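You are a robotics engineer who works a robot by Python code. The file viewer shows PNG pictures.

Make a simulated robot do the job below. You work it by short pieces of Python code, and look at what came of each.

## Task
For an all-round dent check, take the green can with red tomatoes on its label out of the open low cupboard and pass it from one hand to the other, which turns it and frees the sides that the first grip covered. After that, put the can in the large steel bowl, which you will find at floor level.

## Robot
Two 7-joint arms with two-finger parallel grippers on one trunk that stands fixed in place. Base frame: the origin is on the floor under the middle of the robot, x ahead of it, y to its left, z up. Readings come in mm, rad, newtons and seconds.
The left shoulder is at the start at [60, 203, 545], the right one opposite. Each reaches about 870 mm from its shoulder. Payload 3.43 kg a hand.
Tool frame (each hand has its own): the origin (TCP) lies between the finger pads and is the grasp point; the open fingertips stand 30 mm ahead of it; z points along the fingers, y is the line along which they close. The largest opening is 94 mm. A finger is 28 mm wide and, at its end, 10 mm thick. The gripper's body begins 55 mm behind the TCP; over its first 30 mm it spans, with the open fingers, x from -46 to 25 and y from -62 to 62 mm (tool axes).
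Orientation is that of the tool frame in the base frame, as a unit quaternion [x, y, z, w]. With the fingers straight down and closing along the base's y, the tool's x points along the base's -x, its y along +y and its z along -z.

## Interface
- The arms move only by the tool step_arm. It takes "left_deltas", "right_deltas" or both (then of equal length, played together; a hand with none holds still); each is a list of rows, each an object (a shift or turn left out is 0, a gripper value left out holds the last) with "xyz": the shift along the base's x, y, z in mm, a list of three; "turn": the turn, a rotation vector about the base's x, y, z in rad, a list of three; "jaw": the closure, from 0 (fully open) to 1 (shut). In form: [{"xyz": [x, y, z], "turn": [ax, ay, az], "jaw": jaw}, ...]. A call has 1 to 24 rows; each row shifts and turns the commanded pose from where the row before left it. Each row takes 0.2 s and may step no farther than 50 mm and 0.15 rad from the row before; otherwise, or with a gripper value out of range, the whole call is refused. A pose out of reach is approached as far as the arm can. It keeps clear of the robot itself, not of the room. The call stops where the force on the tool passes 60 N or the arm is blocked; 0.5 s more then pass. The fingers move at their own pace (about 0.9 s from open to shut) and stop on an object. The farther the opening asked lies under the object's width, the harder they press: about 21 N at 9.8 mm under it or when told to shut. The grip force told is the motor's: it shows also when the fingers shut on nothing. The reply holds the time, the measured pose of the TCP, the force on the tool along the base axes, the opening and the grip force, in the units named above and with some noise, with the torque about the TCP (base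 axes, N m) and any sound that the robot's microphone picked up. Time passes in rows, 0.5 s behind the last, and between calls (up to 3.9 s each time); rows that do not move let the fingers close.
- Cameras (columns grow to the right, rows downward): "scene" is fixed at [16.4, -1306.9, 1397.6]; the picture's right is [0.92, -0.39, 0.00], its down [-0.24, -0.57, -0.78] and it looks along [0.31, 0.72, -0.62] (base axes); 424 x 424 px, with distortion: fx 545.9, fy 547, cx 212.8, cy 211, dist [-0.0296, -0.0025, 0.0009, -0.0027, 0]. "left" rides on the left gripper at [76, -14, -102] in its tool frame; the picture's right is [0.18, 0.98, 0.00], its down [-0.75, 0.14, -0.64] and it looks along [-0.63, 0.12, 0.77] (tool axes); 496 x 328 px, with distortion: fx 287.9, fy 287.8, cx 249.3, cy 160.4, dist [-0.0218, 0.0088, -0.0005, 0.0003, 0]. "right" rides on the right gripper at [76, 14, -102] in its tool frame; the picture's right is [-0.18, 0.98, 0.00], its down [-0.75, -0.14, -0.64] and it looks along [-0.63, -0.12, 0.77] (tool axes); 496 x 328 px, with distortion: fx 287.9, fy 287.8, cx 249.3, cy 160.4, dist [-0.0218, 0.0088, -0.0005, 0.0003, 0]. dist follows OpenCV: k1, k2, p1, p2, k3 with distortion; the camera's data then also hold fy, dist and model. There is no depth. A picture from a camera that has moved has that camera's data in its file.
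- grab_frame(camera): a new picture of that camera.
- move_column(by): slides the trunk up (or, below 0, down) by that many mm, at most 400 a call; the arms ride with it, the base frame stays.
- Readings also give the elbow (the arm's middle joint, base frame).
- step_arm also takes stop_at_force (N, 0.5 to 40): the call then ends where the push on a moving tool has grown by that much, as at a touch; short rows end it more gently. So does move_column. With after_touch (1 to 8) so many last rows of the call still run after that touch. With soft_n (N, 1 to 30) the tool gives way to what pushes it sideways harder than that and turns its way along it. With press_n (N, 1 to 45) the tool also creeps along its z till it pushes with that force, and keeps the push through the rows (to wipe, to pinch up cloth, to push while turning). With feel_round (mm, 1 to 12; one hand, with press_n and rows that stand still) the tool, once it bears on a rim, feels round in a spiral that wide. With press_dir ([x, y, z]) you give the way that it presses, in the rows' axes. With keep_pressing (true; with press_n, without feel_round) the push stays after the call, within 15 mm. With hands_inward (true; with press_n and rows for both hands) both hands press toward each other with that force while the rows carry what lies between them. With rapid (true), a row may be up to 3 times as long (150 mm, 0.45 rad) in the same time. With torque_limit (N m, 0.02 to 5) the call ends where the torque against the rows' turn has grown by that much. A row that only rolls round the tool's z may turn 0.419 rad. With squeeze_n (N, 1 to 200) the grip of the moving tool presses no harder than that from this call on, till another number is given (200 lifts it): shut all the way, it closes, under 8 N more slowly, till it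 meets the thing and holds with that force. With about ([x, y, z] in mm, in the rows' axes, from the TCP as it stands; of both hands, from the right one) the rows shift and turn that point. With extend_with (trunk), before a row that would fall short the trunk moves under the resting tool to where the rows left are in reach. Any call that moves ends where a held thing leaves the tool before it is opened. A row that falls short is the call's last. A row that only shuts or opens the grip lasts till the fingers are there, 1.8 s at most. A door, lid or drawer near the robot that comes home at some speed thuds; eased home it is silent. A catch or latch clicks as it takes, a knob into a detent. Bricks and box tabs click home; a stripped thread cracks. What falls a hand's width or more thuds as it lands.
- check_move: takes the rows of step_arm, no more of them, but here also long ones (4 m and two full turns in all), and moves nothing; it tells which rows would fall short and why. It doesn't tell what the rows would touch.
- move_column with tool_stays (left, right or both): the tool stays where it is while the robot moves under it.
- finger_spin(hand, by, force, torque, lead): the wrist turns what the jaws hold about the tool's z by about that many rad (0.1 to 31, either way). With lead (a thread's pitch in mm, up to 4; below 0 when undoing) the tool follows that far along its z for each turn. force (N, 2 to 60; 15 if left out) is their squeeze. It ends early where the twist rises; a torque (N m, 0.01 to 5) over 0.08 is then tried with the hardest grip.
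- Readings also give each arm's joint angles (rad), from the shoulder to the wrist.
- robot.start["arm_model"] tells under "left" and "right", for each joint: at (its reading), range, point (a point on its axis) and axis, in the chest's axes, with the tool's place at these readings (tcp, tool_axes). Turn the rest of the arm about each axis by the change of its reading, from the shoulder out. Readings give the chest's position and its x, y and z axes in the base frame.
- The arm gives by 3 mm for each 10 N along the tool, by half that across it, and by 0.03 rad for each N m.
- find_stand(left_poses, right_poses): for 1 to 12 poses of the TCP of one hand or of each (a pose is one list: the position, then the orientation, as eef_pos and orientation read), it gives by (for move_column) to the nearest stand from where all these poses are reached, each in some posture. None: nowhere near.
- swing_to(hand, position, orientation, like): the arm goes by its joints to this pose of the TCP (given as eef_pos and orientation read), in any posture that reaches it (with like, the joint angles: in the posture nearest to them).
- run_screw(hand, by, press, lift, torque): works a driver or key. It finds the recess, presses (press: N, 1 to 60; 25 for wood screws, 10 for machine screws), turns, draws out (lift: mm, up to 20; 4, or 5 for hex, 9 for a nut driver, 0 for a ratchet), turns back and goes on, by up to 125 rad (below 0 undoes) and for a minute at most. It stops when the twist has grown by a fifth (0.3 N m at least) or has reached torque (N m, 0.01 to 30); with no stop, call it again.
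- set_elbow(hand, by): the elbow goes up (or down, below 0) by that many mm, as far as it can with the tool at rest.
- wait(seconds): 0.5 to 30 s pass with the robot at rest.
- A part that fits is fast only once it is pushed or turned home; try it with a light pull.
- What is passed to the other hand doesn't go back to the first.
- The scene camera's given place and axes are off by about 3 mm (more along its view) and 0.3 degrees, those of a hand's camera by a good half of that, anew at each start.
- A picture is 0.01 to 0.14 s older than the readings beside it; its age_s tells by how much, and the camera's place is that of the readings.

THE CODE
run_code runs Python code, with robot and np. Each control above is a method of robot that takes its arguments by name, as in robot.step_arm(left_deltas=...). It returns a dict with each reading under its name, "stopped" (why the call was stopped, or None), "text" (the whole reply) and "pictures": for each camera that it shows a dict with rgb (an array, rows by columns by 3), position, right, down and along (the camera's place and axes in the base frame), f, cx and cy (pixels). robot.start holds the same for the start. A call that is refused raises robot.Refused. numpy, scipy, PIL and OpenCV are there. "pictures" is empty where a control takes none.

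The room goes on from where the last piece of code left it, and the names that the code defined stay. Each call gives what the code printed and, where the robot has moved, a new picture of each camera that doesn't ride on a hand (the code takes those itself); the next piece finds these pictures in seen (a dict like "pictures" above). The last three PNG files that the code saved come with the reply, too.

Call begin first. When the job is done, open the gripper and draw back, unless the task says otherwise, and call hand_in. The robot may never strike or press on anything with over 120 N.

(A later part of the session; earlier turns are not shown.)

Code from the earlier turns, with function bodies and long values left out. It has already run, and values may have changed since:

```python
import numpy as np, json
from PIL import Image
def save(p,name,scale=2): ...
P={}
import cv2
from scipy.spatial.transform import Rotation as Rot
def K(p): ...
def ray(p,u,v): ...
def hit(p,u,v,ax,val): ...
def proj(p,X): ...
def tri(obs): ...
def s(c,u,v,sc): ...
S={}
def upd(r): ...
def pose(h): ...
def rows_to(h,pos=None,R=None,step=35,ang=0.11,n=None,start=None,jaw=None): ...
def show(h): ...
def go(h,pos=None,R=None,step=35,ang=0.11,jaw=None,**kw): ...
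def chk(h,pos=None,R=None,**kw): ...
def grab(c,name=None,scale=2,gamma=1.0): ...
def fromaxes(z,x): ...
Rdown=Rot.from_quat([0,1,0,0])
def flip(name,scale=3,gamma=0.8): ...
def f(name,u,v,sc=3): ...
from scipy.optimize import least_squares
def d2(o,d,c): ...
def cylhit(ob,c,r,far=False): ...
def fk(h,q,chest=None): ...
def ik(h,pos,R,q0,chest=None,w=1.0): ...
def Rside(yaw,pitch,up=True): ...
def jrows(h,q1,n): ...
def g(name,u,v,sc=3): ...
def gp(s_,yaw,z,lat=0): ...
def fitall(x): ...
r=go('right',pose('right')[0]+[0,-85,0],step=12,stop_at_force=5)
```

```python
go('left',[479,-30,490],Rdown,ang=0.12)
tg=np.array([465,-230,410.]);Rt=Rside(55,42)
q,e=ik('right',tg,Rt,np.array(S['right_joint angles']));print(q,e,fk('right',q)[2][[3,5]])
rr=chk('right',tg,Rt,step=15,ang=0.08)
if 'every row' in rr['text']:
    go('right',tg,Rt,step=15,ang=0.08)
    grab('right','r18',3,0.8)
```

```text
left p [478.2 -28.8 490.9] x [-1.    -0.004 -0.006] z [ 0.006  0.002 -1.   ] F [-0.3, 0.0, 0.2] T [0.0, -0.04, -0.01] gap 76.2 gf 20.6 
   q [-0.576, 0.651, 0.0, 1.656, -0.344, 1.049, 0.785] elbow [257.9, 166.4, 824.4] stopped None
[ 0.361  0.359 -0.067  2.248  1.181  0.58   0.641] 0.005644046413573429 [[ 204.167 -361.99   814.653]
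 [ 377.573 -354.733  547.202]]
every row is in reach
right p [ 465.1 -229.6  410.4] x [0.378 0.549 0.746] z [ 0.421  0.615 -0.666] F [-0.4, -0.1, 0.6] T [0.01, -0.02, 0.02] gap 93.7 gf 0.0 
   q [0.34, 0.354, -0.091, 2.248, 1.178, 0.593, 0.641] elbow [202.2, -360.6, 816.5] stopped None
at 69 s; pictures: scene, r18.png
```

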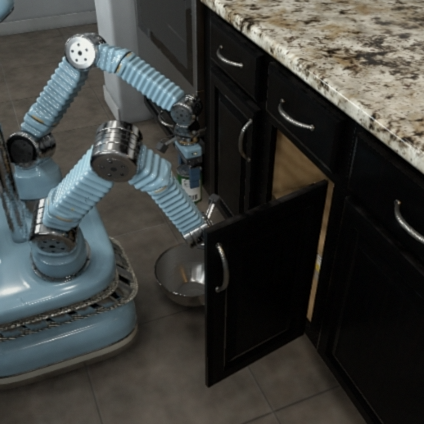

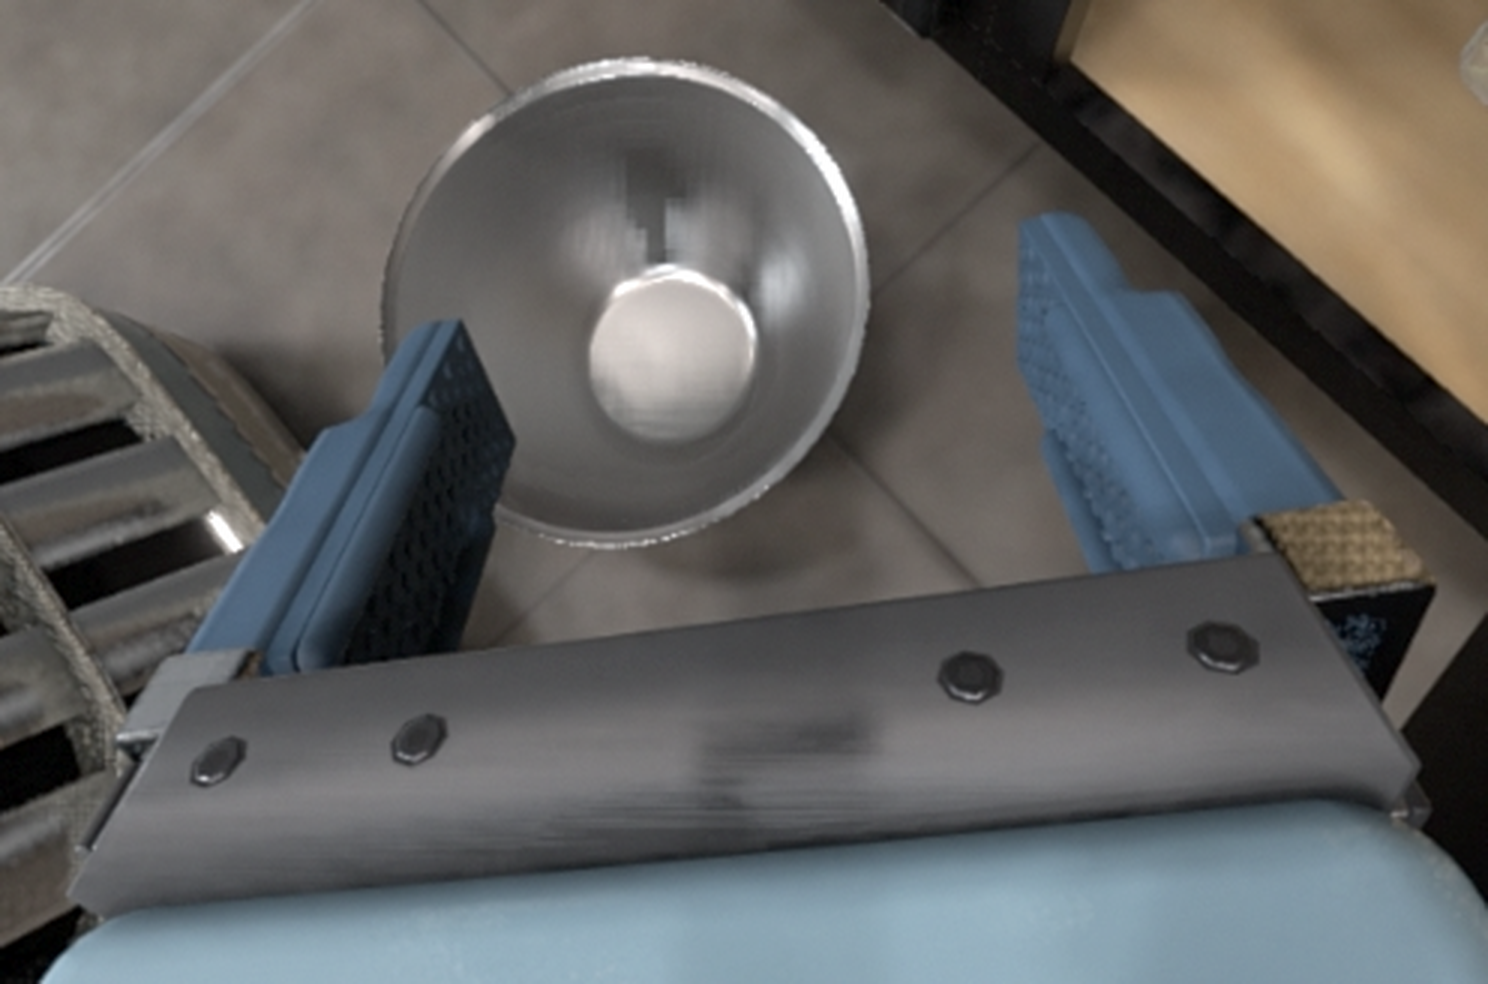

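```python
rimb=[g('r18',*a) for a in [(640,57),(520,90),(430,175),(383,290),(760,92),(840,175),(870,290),(835,420),(740,510),(620,549),(510,523)]]
rims=[s('scene',u,v,3) for u,v in [(463,805),(590,725),(560,891),(500,750),(490,860)]]
def circ(obs,z): 
    r=least_squares(lambda x:[np.linalg.norm(hit(*o,2,z)[:2]-x[:2])-x[2] for o in obs],[480,-55,100]);return r.x,np.abs(r.fun).max()
res=least_squares(lambda x:[np.linalg.norm(hit(*o,2,x[3])[:2]-x[:2])-x[2] for o in rimb+rims],[480,-55,120,100]);print(res.x,res.fun)
bot=[g('r18',*a) for a in [(670,275),(615,297),(589,355),(612,420),(670,442),(735,415),(755,350),(730,295)]]
for z in (2,6,10): print(z,circ(bot,z))
print('can bottom below TCP', [480.8-cylhit(g('r17',510,293,2),np.array([477.6,-46.1]),38)[2]])
chk('left',[480,-55,100],Rdown)
q,e=ik('left',np.array([480,-55,100.]),Rdown,np.array(S['left_joint angles']));print(q,e,fk('left',q)[2][[3,5]])
```

```text
[476.452 -50.877 134.576 100.077] [  4.715   6.237   5.307   7.024  -0.187  -2.523  -2.406  -0.122  -0.003
   3.357   2.854  -6.978  -6.007   3.81  -10.148  -4.929]
2 (array([473.884, -59.01 ,  56.321]), np.float64(1.604149428073768))
6 (array([473.809, -60.509,  55.899]), np.float64(1.5921288325195562))
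10 (array([473.734, -62.009,  55.477]), np.float64(1.5801082383398253))
can bottom below TCP [np.float64(100.29873499943704)]
every row is in reach
[-0.479  1.508 -0.149  1.423 -0.43   0.402  0.87 ] 0.004274887758938055 [[368.593  53.177 583.551]
 [479.905 -55.044 305.006]]
at 69 s; pictures: scene
```

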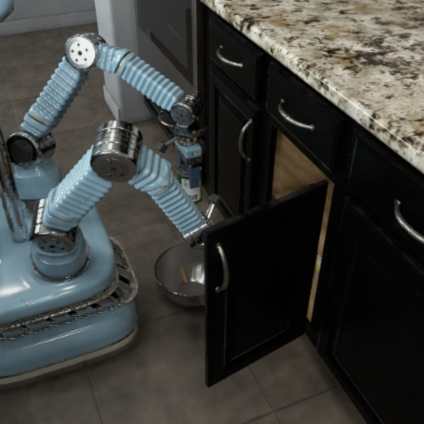

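```python
for z in (100,110,120,130): print(z,circ(rimb,z),circ(rims,z))
go('left',[475,-57,400],Rdown,step=20)
go('left',[475,-57,250],Rdown,step=20)
grab('right','r19',3,0.8);P['l9']=grab('left');flip('l9')
```

```text
100 (array([473.506, -47.497, 137.26 ]), np.float64(1.8059360571406557)) (array([481.221, -58.326, 133.37 ]), np.float64(1.8952344923186786))
110 (array([473.285, -52.353, 134.111]), np.float64(1.7644962797480161)) (array([477.639, -67.948, 132.342]), np.float64(1.8806288570579568))
120 (array([473.065, -57.208, 130.961]), np.float64(1.723056661105005)) (array([474.057, -77.57 , 131.314]), np.float64(1.8660231855994596))
130 (array([472.845, -62.064, 127.811]), np.float64(1.6816172241652225)) (array([470.475, -87.192, 130.286]), np.float64(1.8514175333984042))
left p [475.8 -56.7 402.1] x [-1.    -0.004  0.004] z [-0.004  0.008 -1.   ] F [0.4, 0.0, 0.1] T [0.0, -0.02, -0.01] gap 76.2 gf 20.5 
   q [-0.588, 0.827, -0.024, 1.686, -0.37, 0.86, 0.848] elbow [289.5, 129.5, 792.8] stopped None
left p [474.7 -55.7 248.6] x [-1.     0.004 -0.   ] z [-0.    -0.004 -1.   ] F [-0.1, -0.9, 0.7] T [0.03, 0.0, 0.02] gap 76.2 gf 20.7 
   q [-0.546, 1.131, -0.098, 1.677, -0.424, 0.541, 0.878] elbow [338.0, 86.6, 710.2] stopped None
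at 73 s; pictures: scene, r19.png, l9f.png
```

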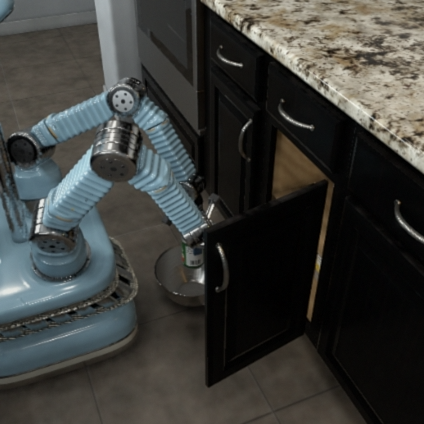

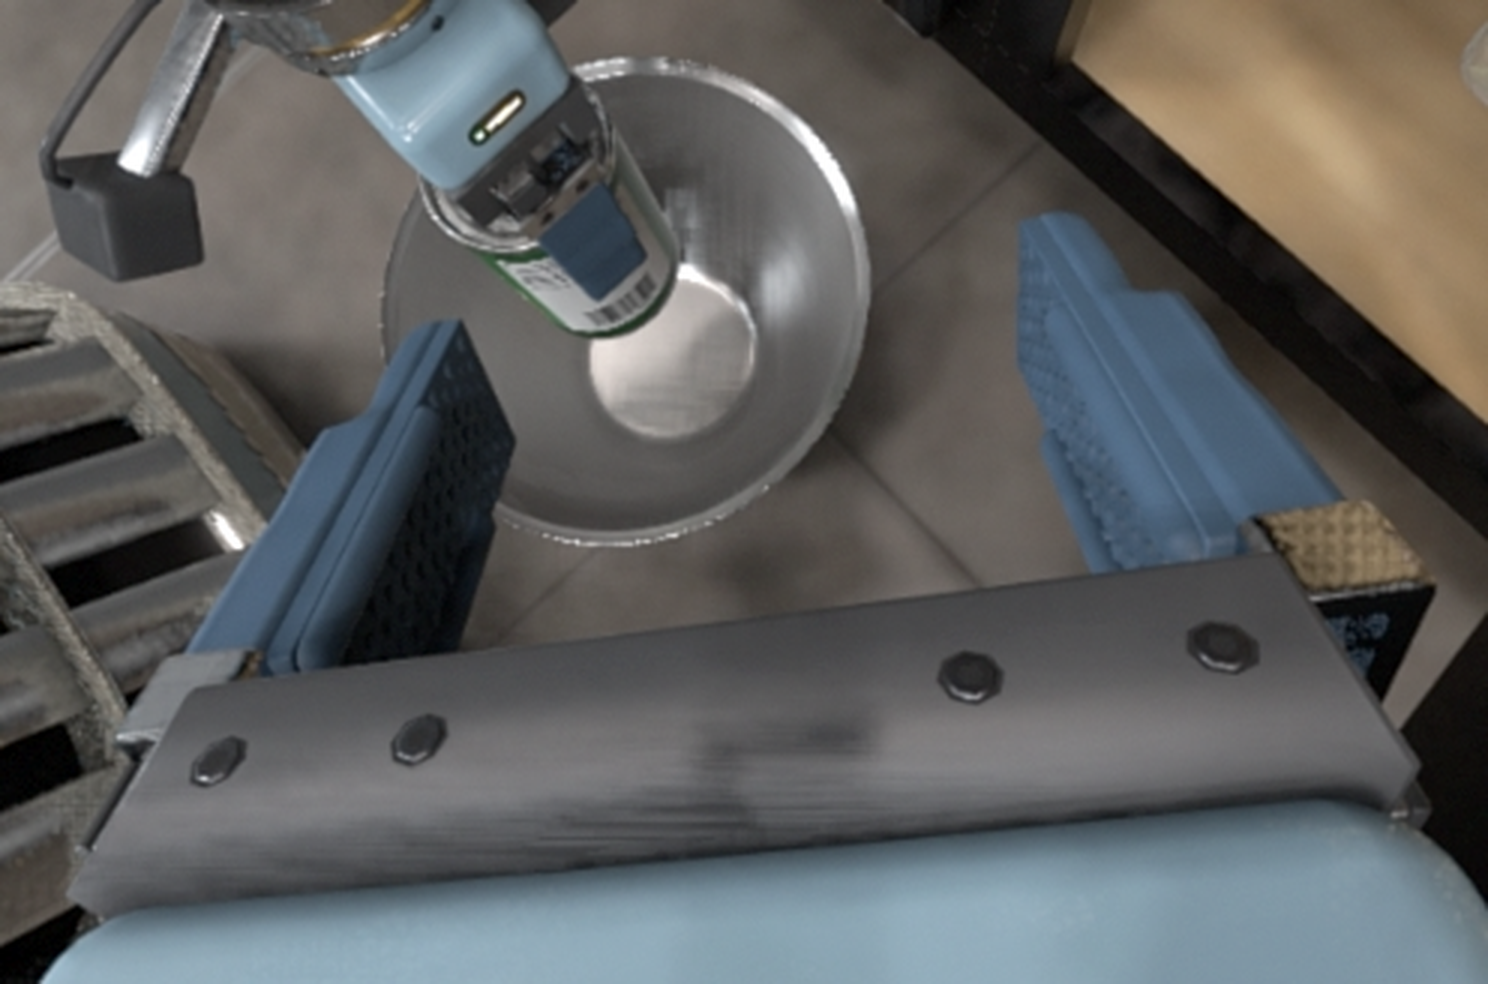

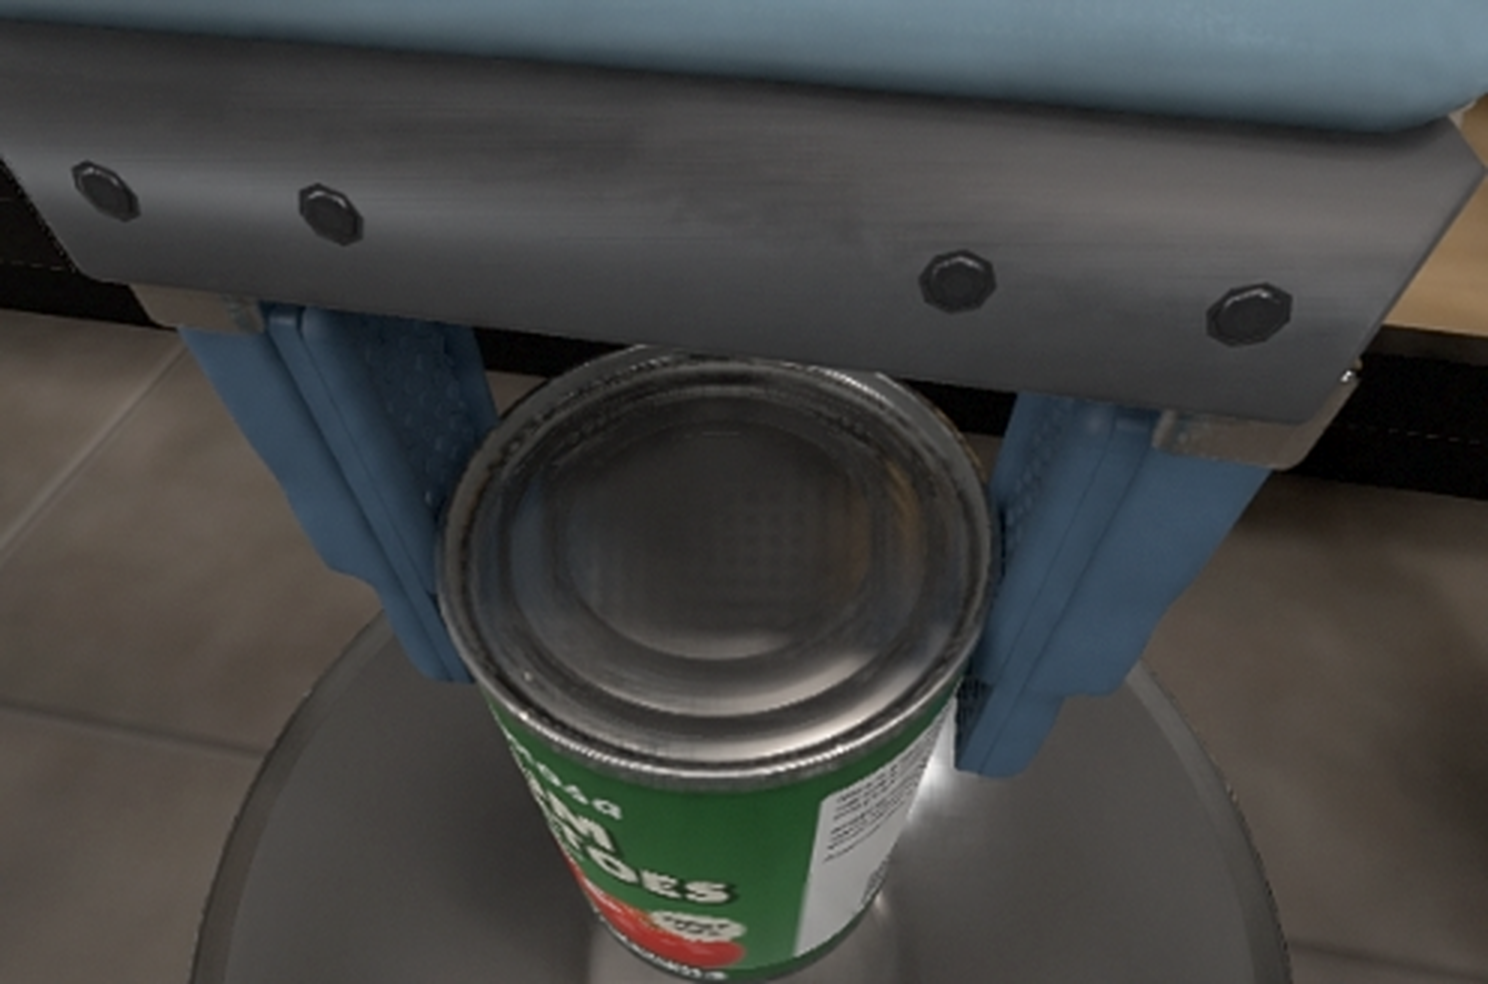

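```python
go('left',[475,-59,126],Rdown,step=10,stop_at_force=4)
p=grab('right','r20',3,0.8)
a=np.array(Image.open('r20.png'))
pl,_=pose('left')
for ctr,rad,col in ((pl-[0,0,100.5],38,(255,0,0)),(np.array([474,-59,2.]),56,(0,255,255))):
    t=np.linspace(0,6.28,40);uv=proj(p,ctr+rad*np.c_[np.cos(t),np.sin(t),0*t])
    for u,v in uv: cv2.circle(a,(int(u*3+1),int(v*3+1)),1,col,-1)
Image.fromarray(a).crop((350,30,950,580)).resize((1200,1100)).save('r20.png')
```

```text
left p [475.7 -60.3 127. ] x [-1.    -0.002  0.002] z [-0.002 -0.004 -1.   ] F [-0.1, -0.3, -0.6] T [-0.04, 0.0, 0.04] gap 76.2 gf 20.9 
   q [-0.496, 1.433, -0.129, 1.496, -0.461, 0.412, 0.913] elbow [366.2, 56.1, 609.1] stopped None
at 78 s; pictures: scene, r20.png
```

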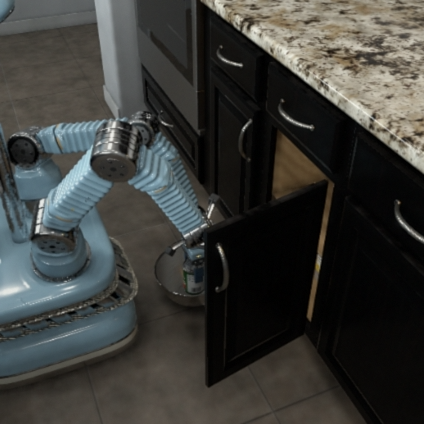

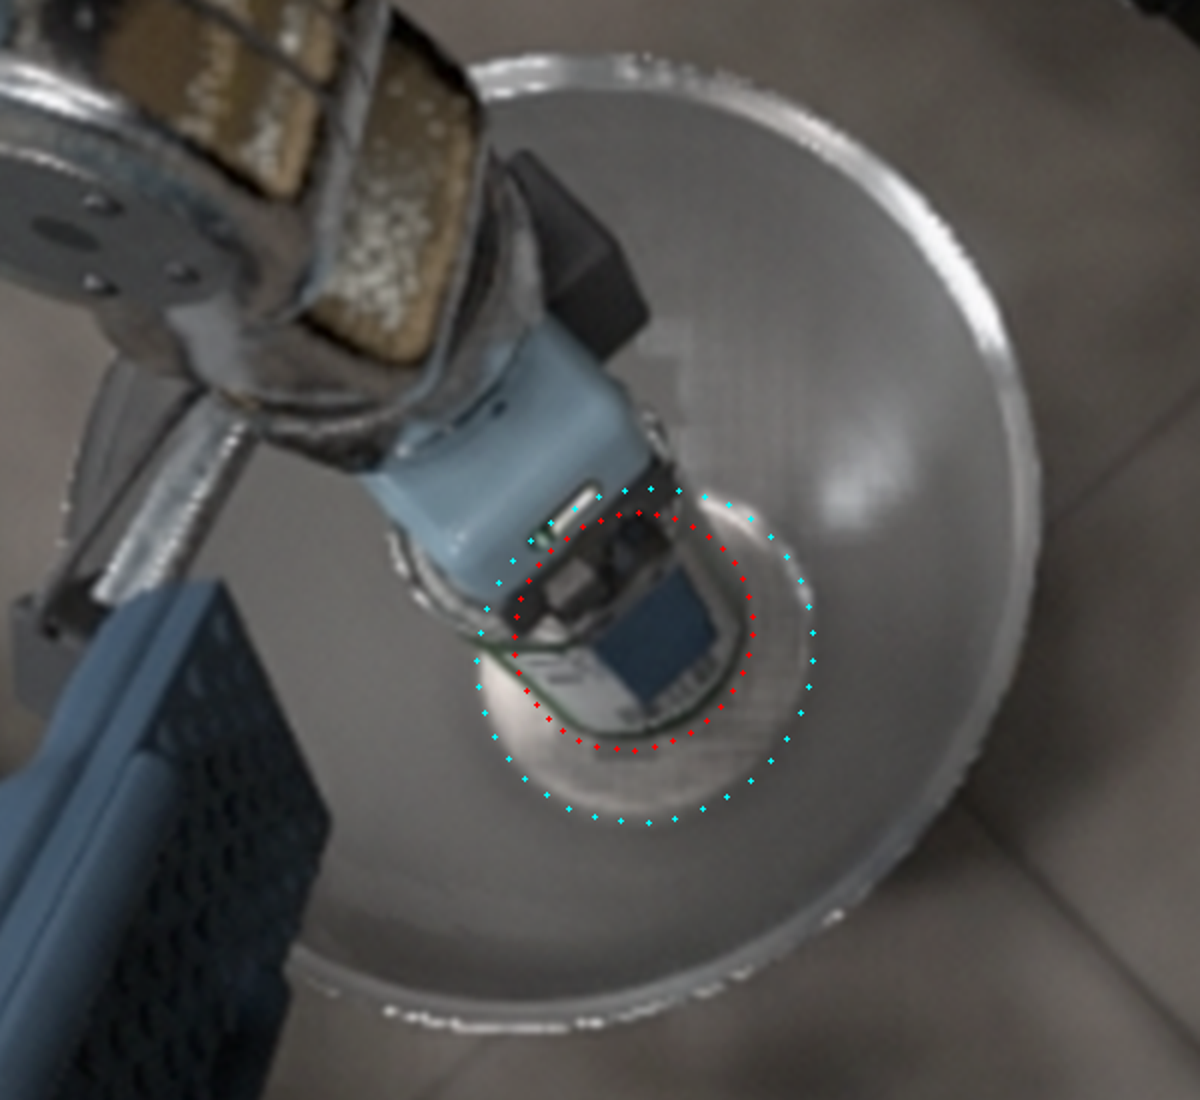

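```python
r=upd(robot.step_arm(left_deltas=[{'xyz':[0,0,-4]}]*3+[{'xyz':[0,0,-1.5]}]*14,stop_at_force=4));show('left')
r=upd(robot.wait(seconds=0.6));print(r['left_mean force'],r['left_eef_pos'])
grab('right','r21',2,0.8);P['l10']=grab('left');flip('l10',2)
```

```text
left p [475.2 -60.1 106.9] x [-1.    -0.006  0.002] z [-0.002  0.002 -1.   ] F [-1.2, 0.5, -0.7] T [0.13, 0.04, 0.04] gap 76.2 gf 21.0 
   q [-0.49, 1.487, -0.136, 1.45, -0.457, 0.405, 0.911] elbow [365.9, 51.9, 590.2] stopped stopped in row 12 (left hand): the force on the tool changed by as much as was asked; the commanded pose now lies on the row's line, as far along as the tool got
[-0.75, 0.16, 0.07] [475.2, -60.1, 106.9]
at 82 s; pictures: scene, r21.png, l10f.png
```

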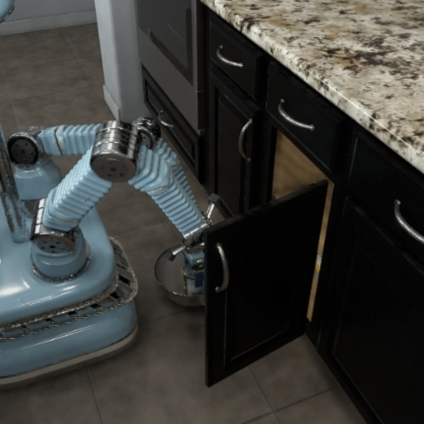

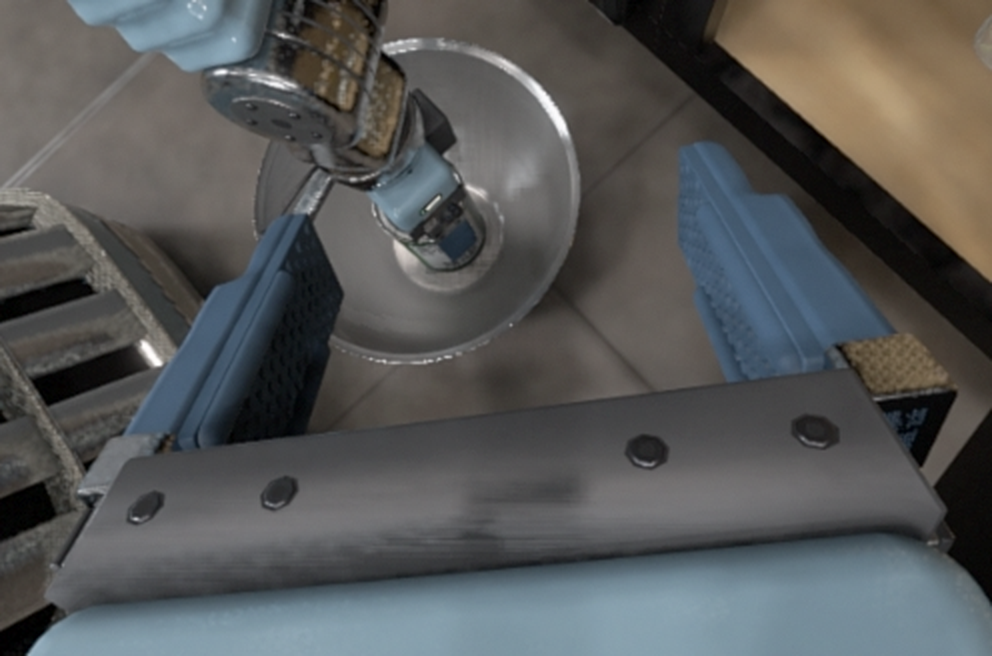

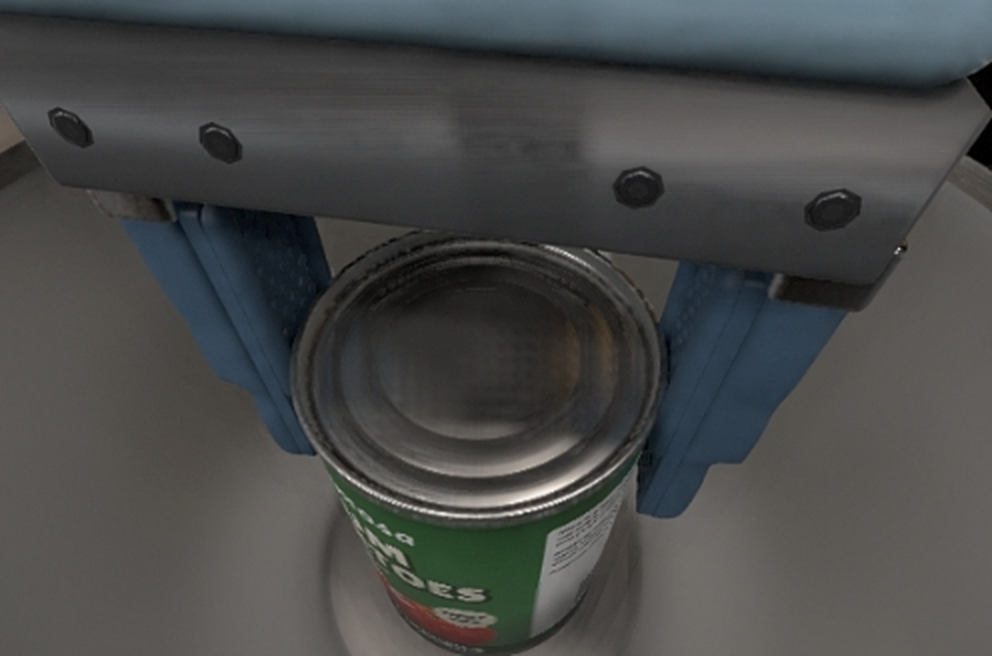

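```python
r=upd(robot.step_arm(left_deltas=[{'xyz':[0,0,-0.75]}]*2+[{},{},{}]));show('left');print(r.get('left_mean force'))
```

```text
left p [475.  -60.2 106.9] x [-1.    -0.004 -0.   ] z [-0.     0.002 -1.   ] F [0.7, -1.3, 3.7] T [0.21, 0.03, 0.01] gap 76.2 gf 20.7 
   q [-0.492, 1.487, -0.138, 1.45, -0.457, 0.403, 0.913] elbow [365.6, 50.5, 591.4] stopped None
[0.13, -1.03, 3.47]
at 83 s; pictures: scene
```

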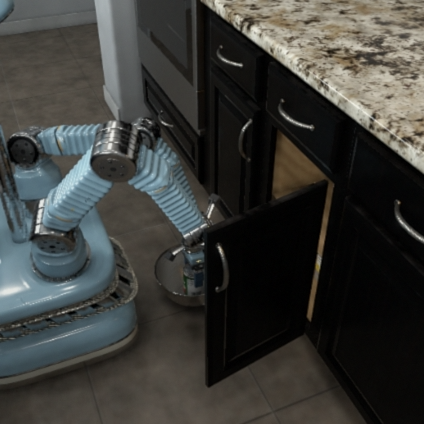

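```python
r=upd(robot.step_arm(left_deltas=[{'jaw':0.0},{},{}]));show('left')
go('left',pose('left')[0]+[0,0,60],step=8,stop_at_force=4)
go('left',[465,-45,330],step=20)
P['l11']=grab('left');flip('l11',2);grab('right','r22',3,0.8);
```

```text
left p [473.4 -59.8 103.8] x [-1.    -0.002  0.   ] z [ 0.    -0.002 -1.   ] F [0.2, -0.3, 0.4] T [0.0, -0.04, 0.0] gap 93.9 gf 0.0 
   q [-0.489, 1.492, -0.14, 1.452, -0.459, 0.393, 0.911] elbow [365.8, 50.3, 588.3] stopped None
left p [474.2 -59.2 163.2] x [-1.    -0.002 -0.002] z [ 0.002 -0.002 -1.   ] F [-0.6, 0.0, 0.5] T [-0.04, 0.0, -0.02] gap 93.9 gf 0.0 
   q [-0.524, 1.339, -0.127, 1.567, -0.442, 0.435, 0.906] elbow [360.5, 59.8, 642.4] stopped None
left p [465.9 -46.5 330.1] x [-1.    -0.002 -0.002] z [ 0.002 -0.002 -1.   ] F [-0.7, -0.2, -0.2] T [0.0, 0.02, -0.03] gap 93.9 gf 0.0 
   q [-0.581, 0.925, -0.084, 1.766, -0.384, 0.661, 0.857] elbow [309.1, 114.9, 765.4] stopped None
at 90 s; pictures: scene, l11f.png, r22.png
```

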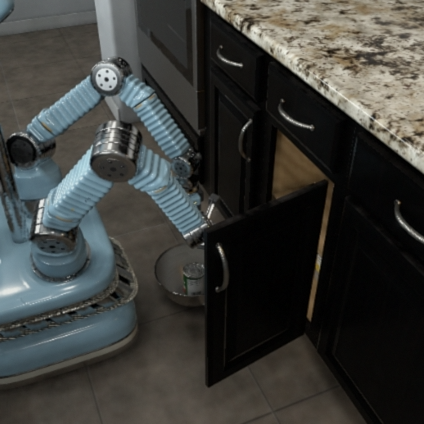

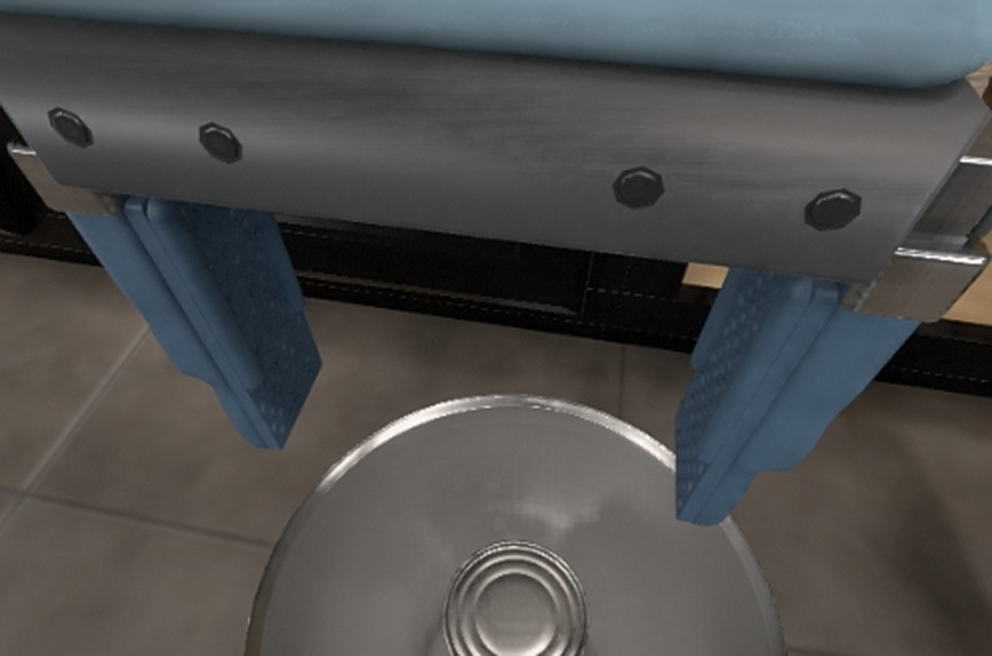

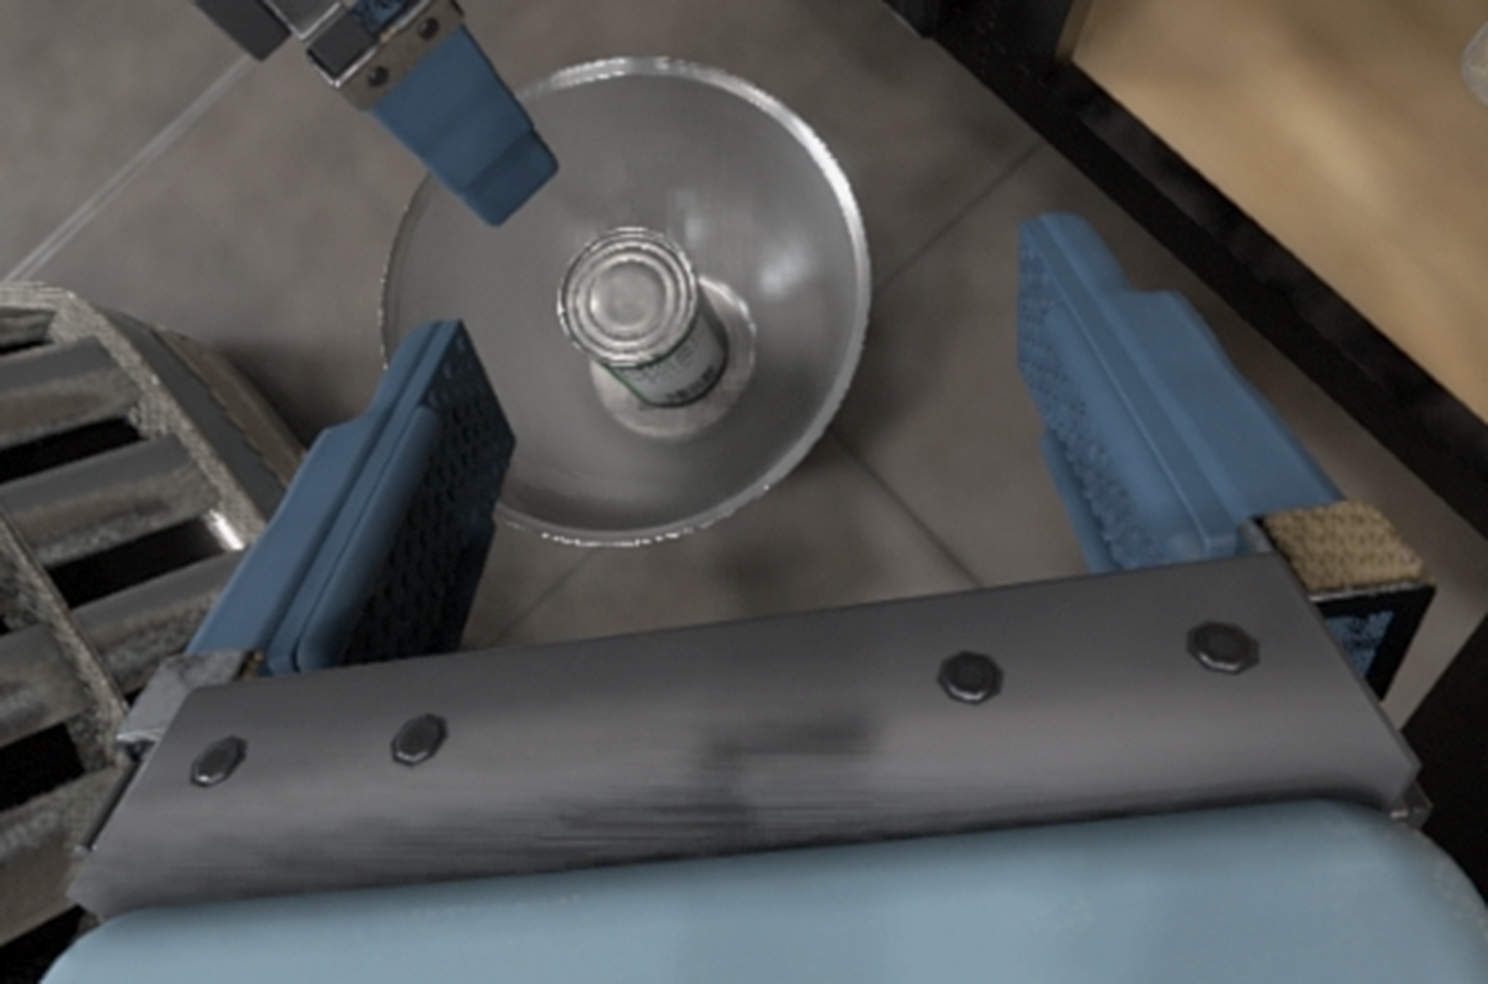

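```python
go('left',[480,70,630],Rdown,step=25)
tg=np.array([570,-260,570.]);Rt=Rside(15,4)
rr=chk('right',tg,Rt,step=15,ang=0.07)
if 'every row' in rr['text']:
    go('right',tg,Rt,step=15,ang=0.07)
p=grab('right','r23',3,0.8)
print(hit(*f('r2',825,833),2,399),hit(*f('r2',1215,824),2,399),hit(*f('r2',1015,752),2,399))
print(proj(p,[hit(*f('r2',825,833),2,399),hit(*f('r2',1215,824),2,399),hit(*f('r2',1015,752),2,399)])*3)
grab('scene','s9',3,0.7);
```

```text
left p [481.9  70.5 628. ] x [-1.    -0.002  0.   ] z [ 0.    -0.002 -1.   ] F [-0.3, -0.2, 0.0] T [0.0, -0.02, -0.01] gap 93.9 gf 0.1 
   q [-0.499, 0.389, -0.014, 1.531, -0.305, 1.393, 0.571] elbow [202.5, 234.5, 854.5] stopped None
every row is in reach
right p [ 569.7 -260.9  570.6] x [0.076 0.02  0.997] z [ 0.963  0.259 -0.078] F [0.7, -0.6, -0.4] T [-0.01, 0.01, 0.0] gap 93.7 gf 0.1 
   q [0.314, 0.244, 0.04, 2.316, 2.501, 0.911, -0.012] elbow [174.3, -348.0, 838.1] stopped None
[ 899.943 -209.86   399.   ] [ 902.803 -388.359  399.   ] [1021.465 -300.025  399.   ]
[[ 861.934  261.31 ]
 [1217.629  248.048]
 [1036.307  151.206]]
at 96 s; pictures: scene, r23.png, s9.png
```

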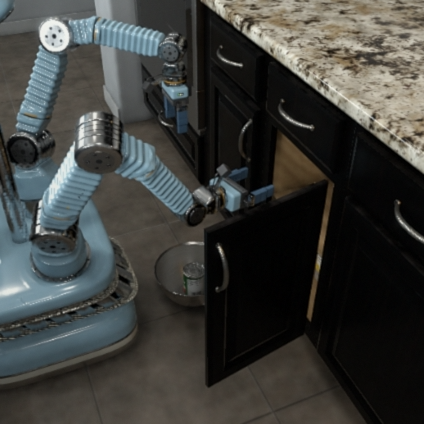

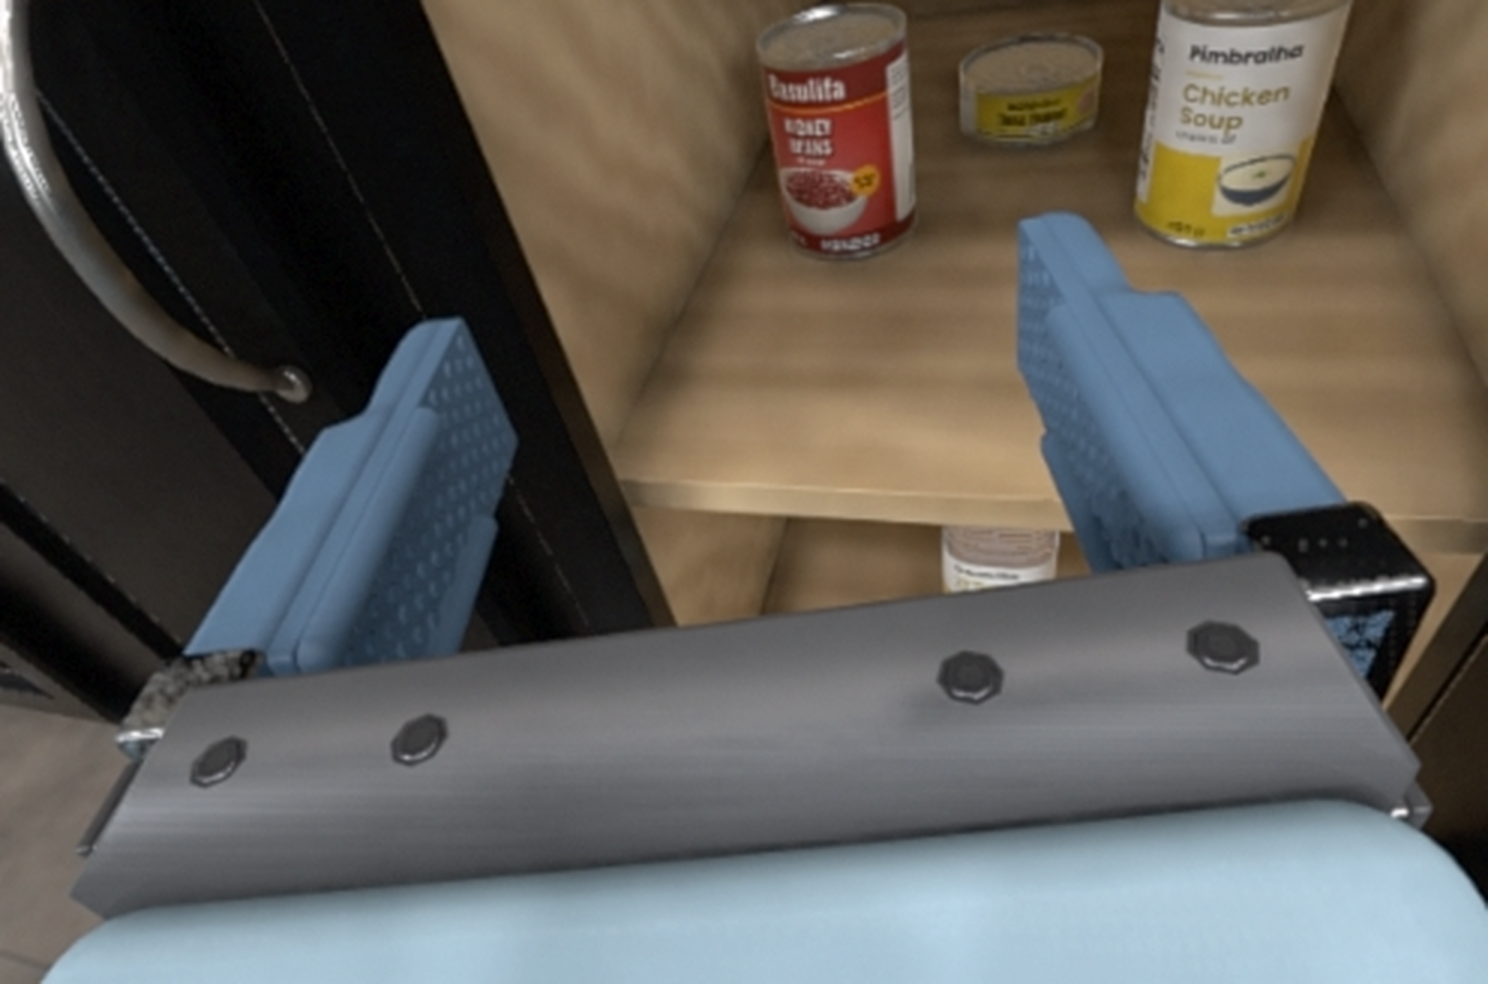

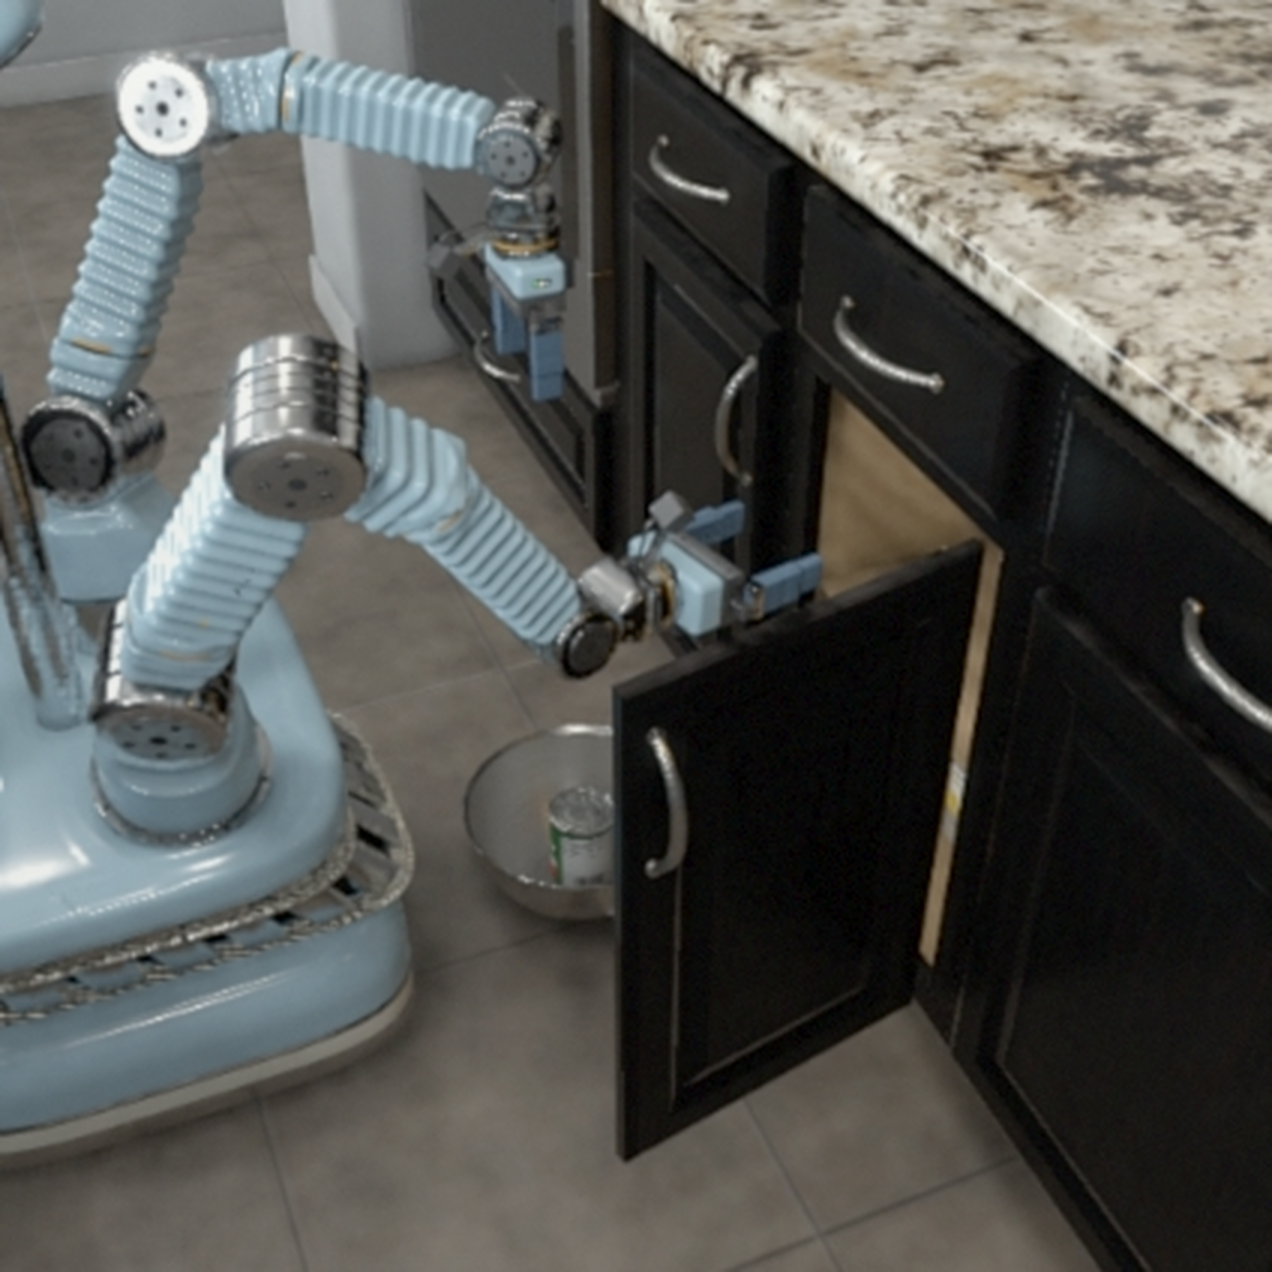

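Request:
hand_in()

```text
Handed in.
```

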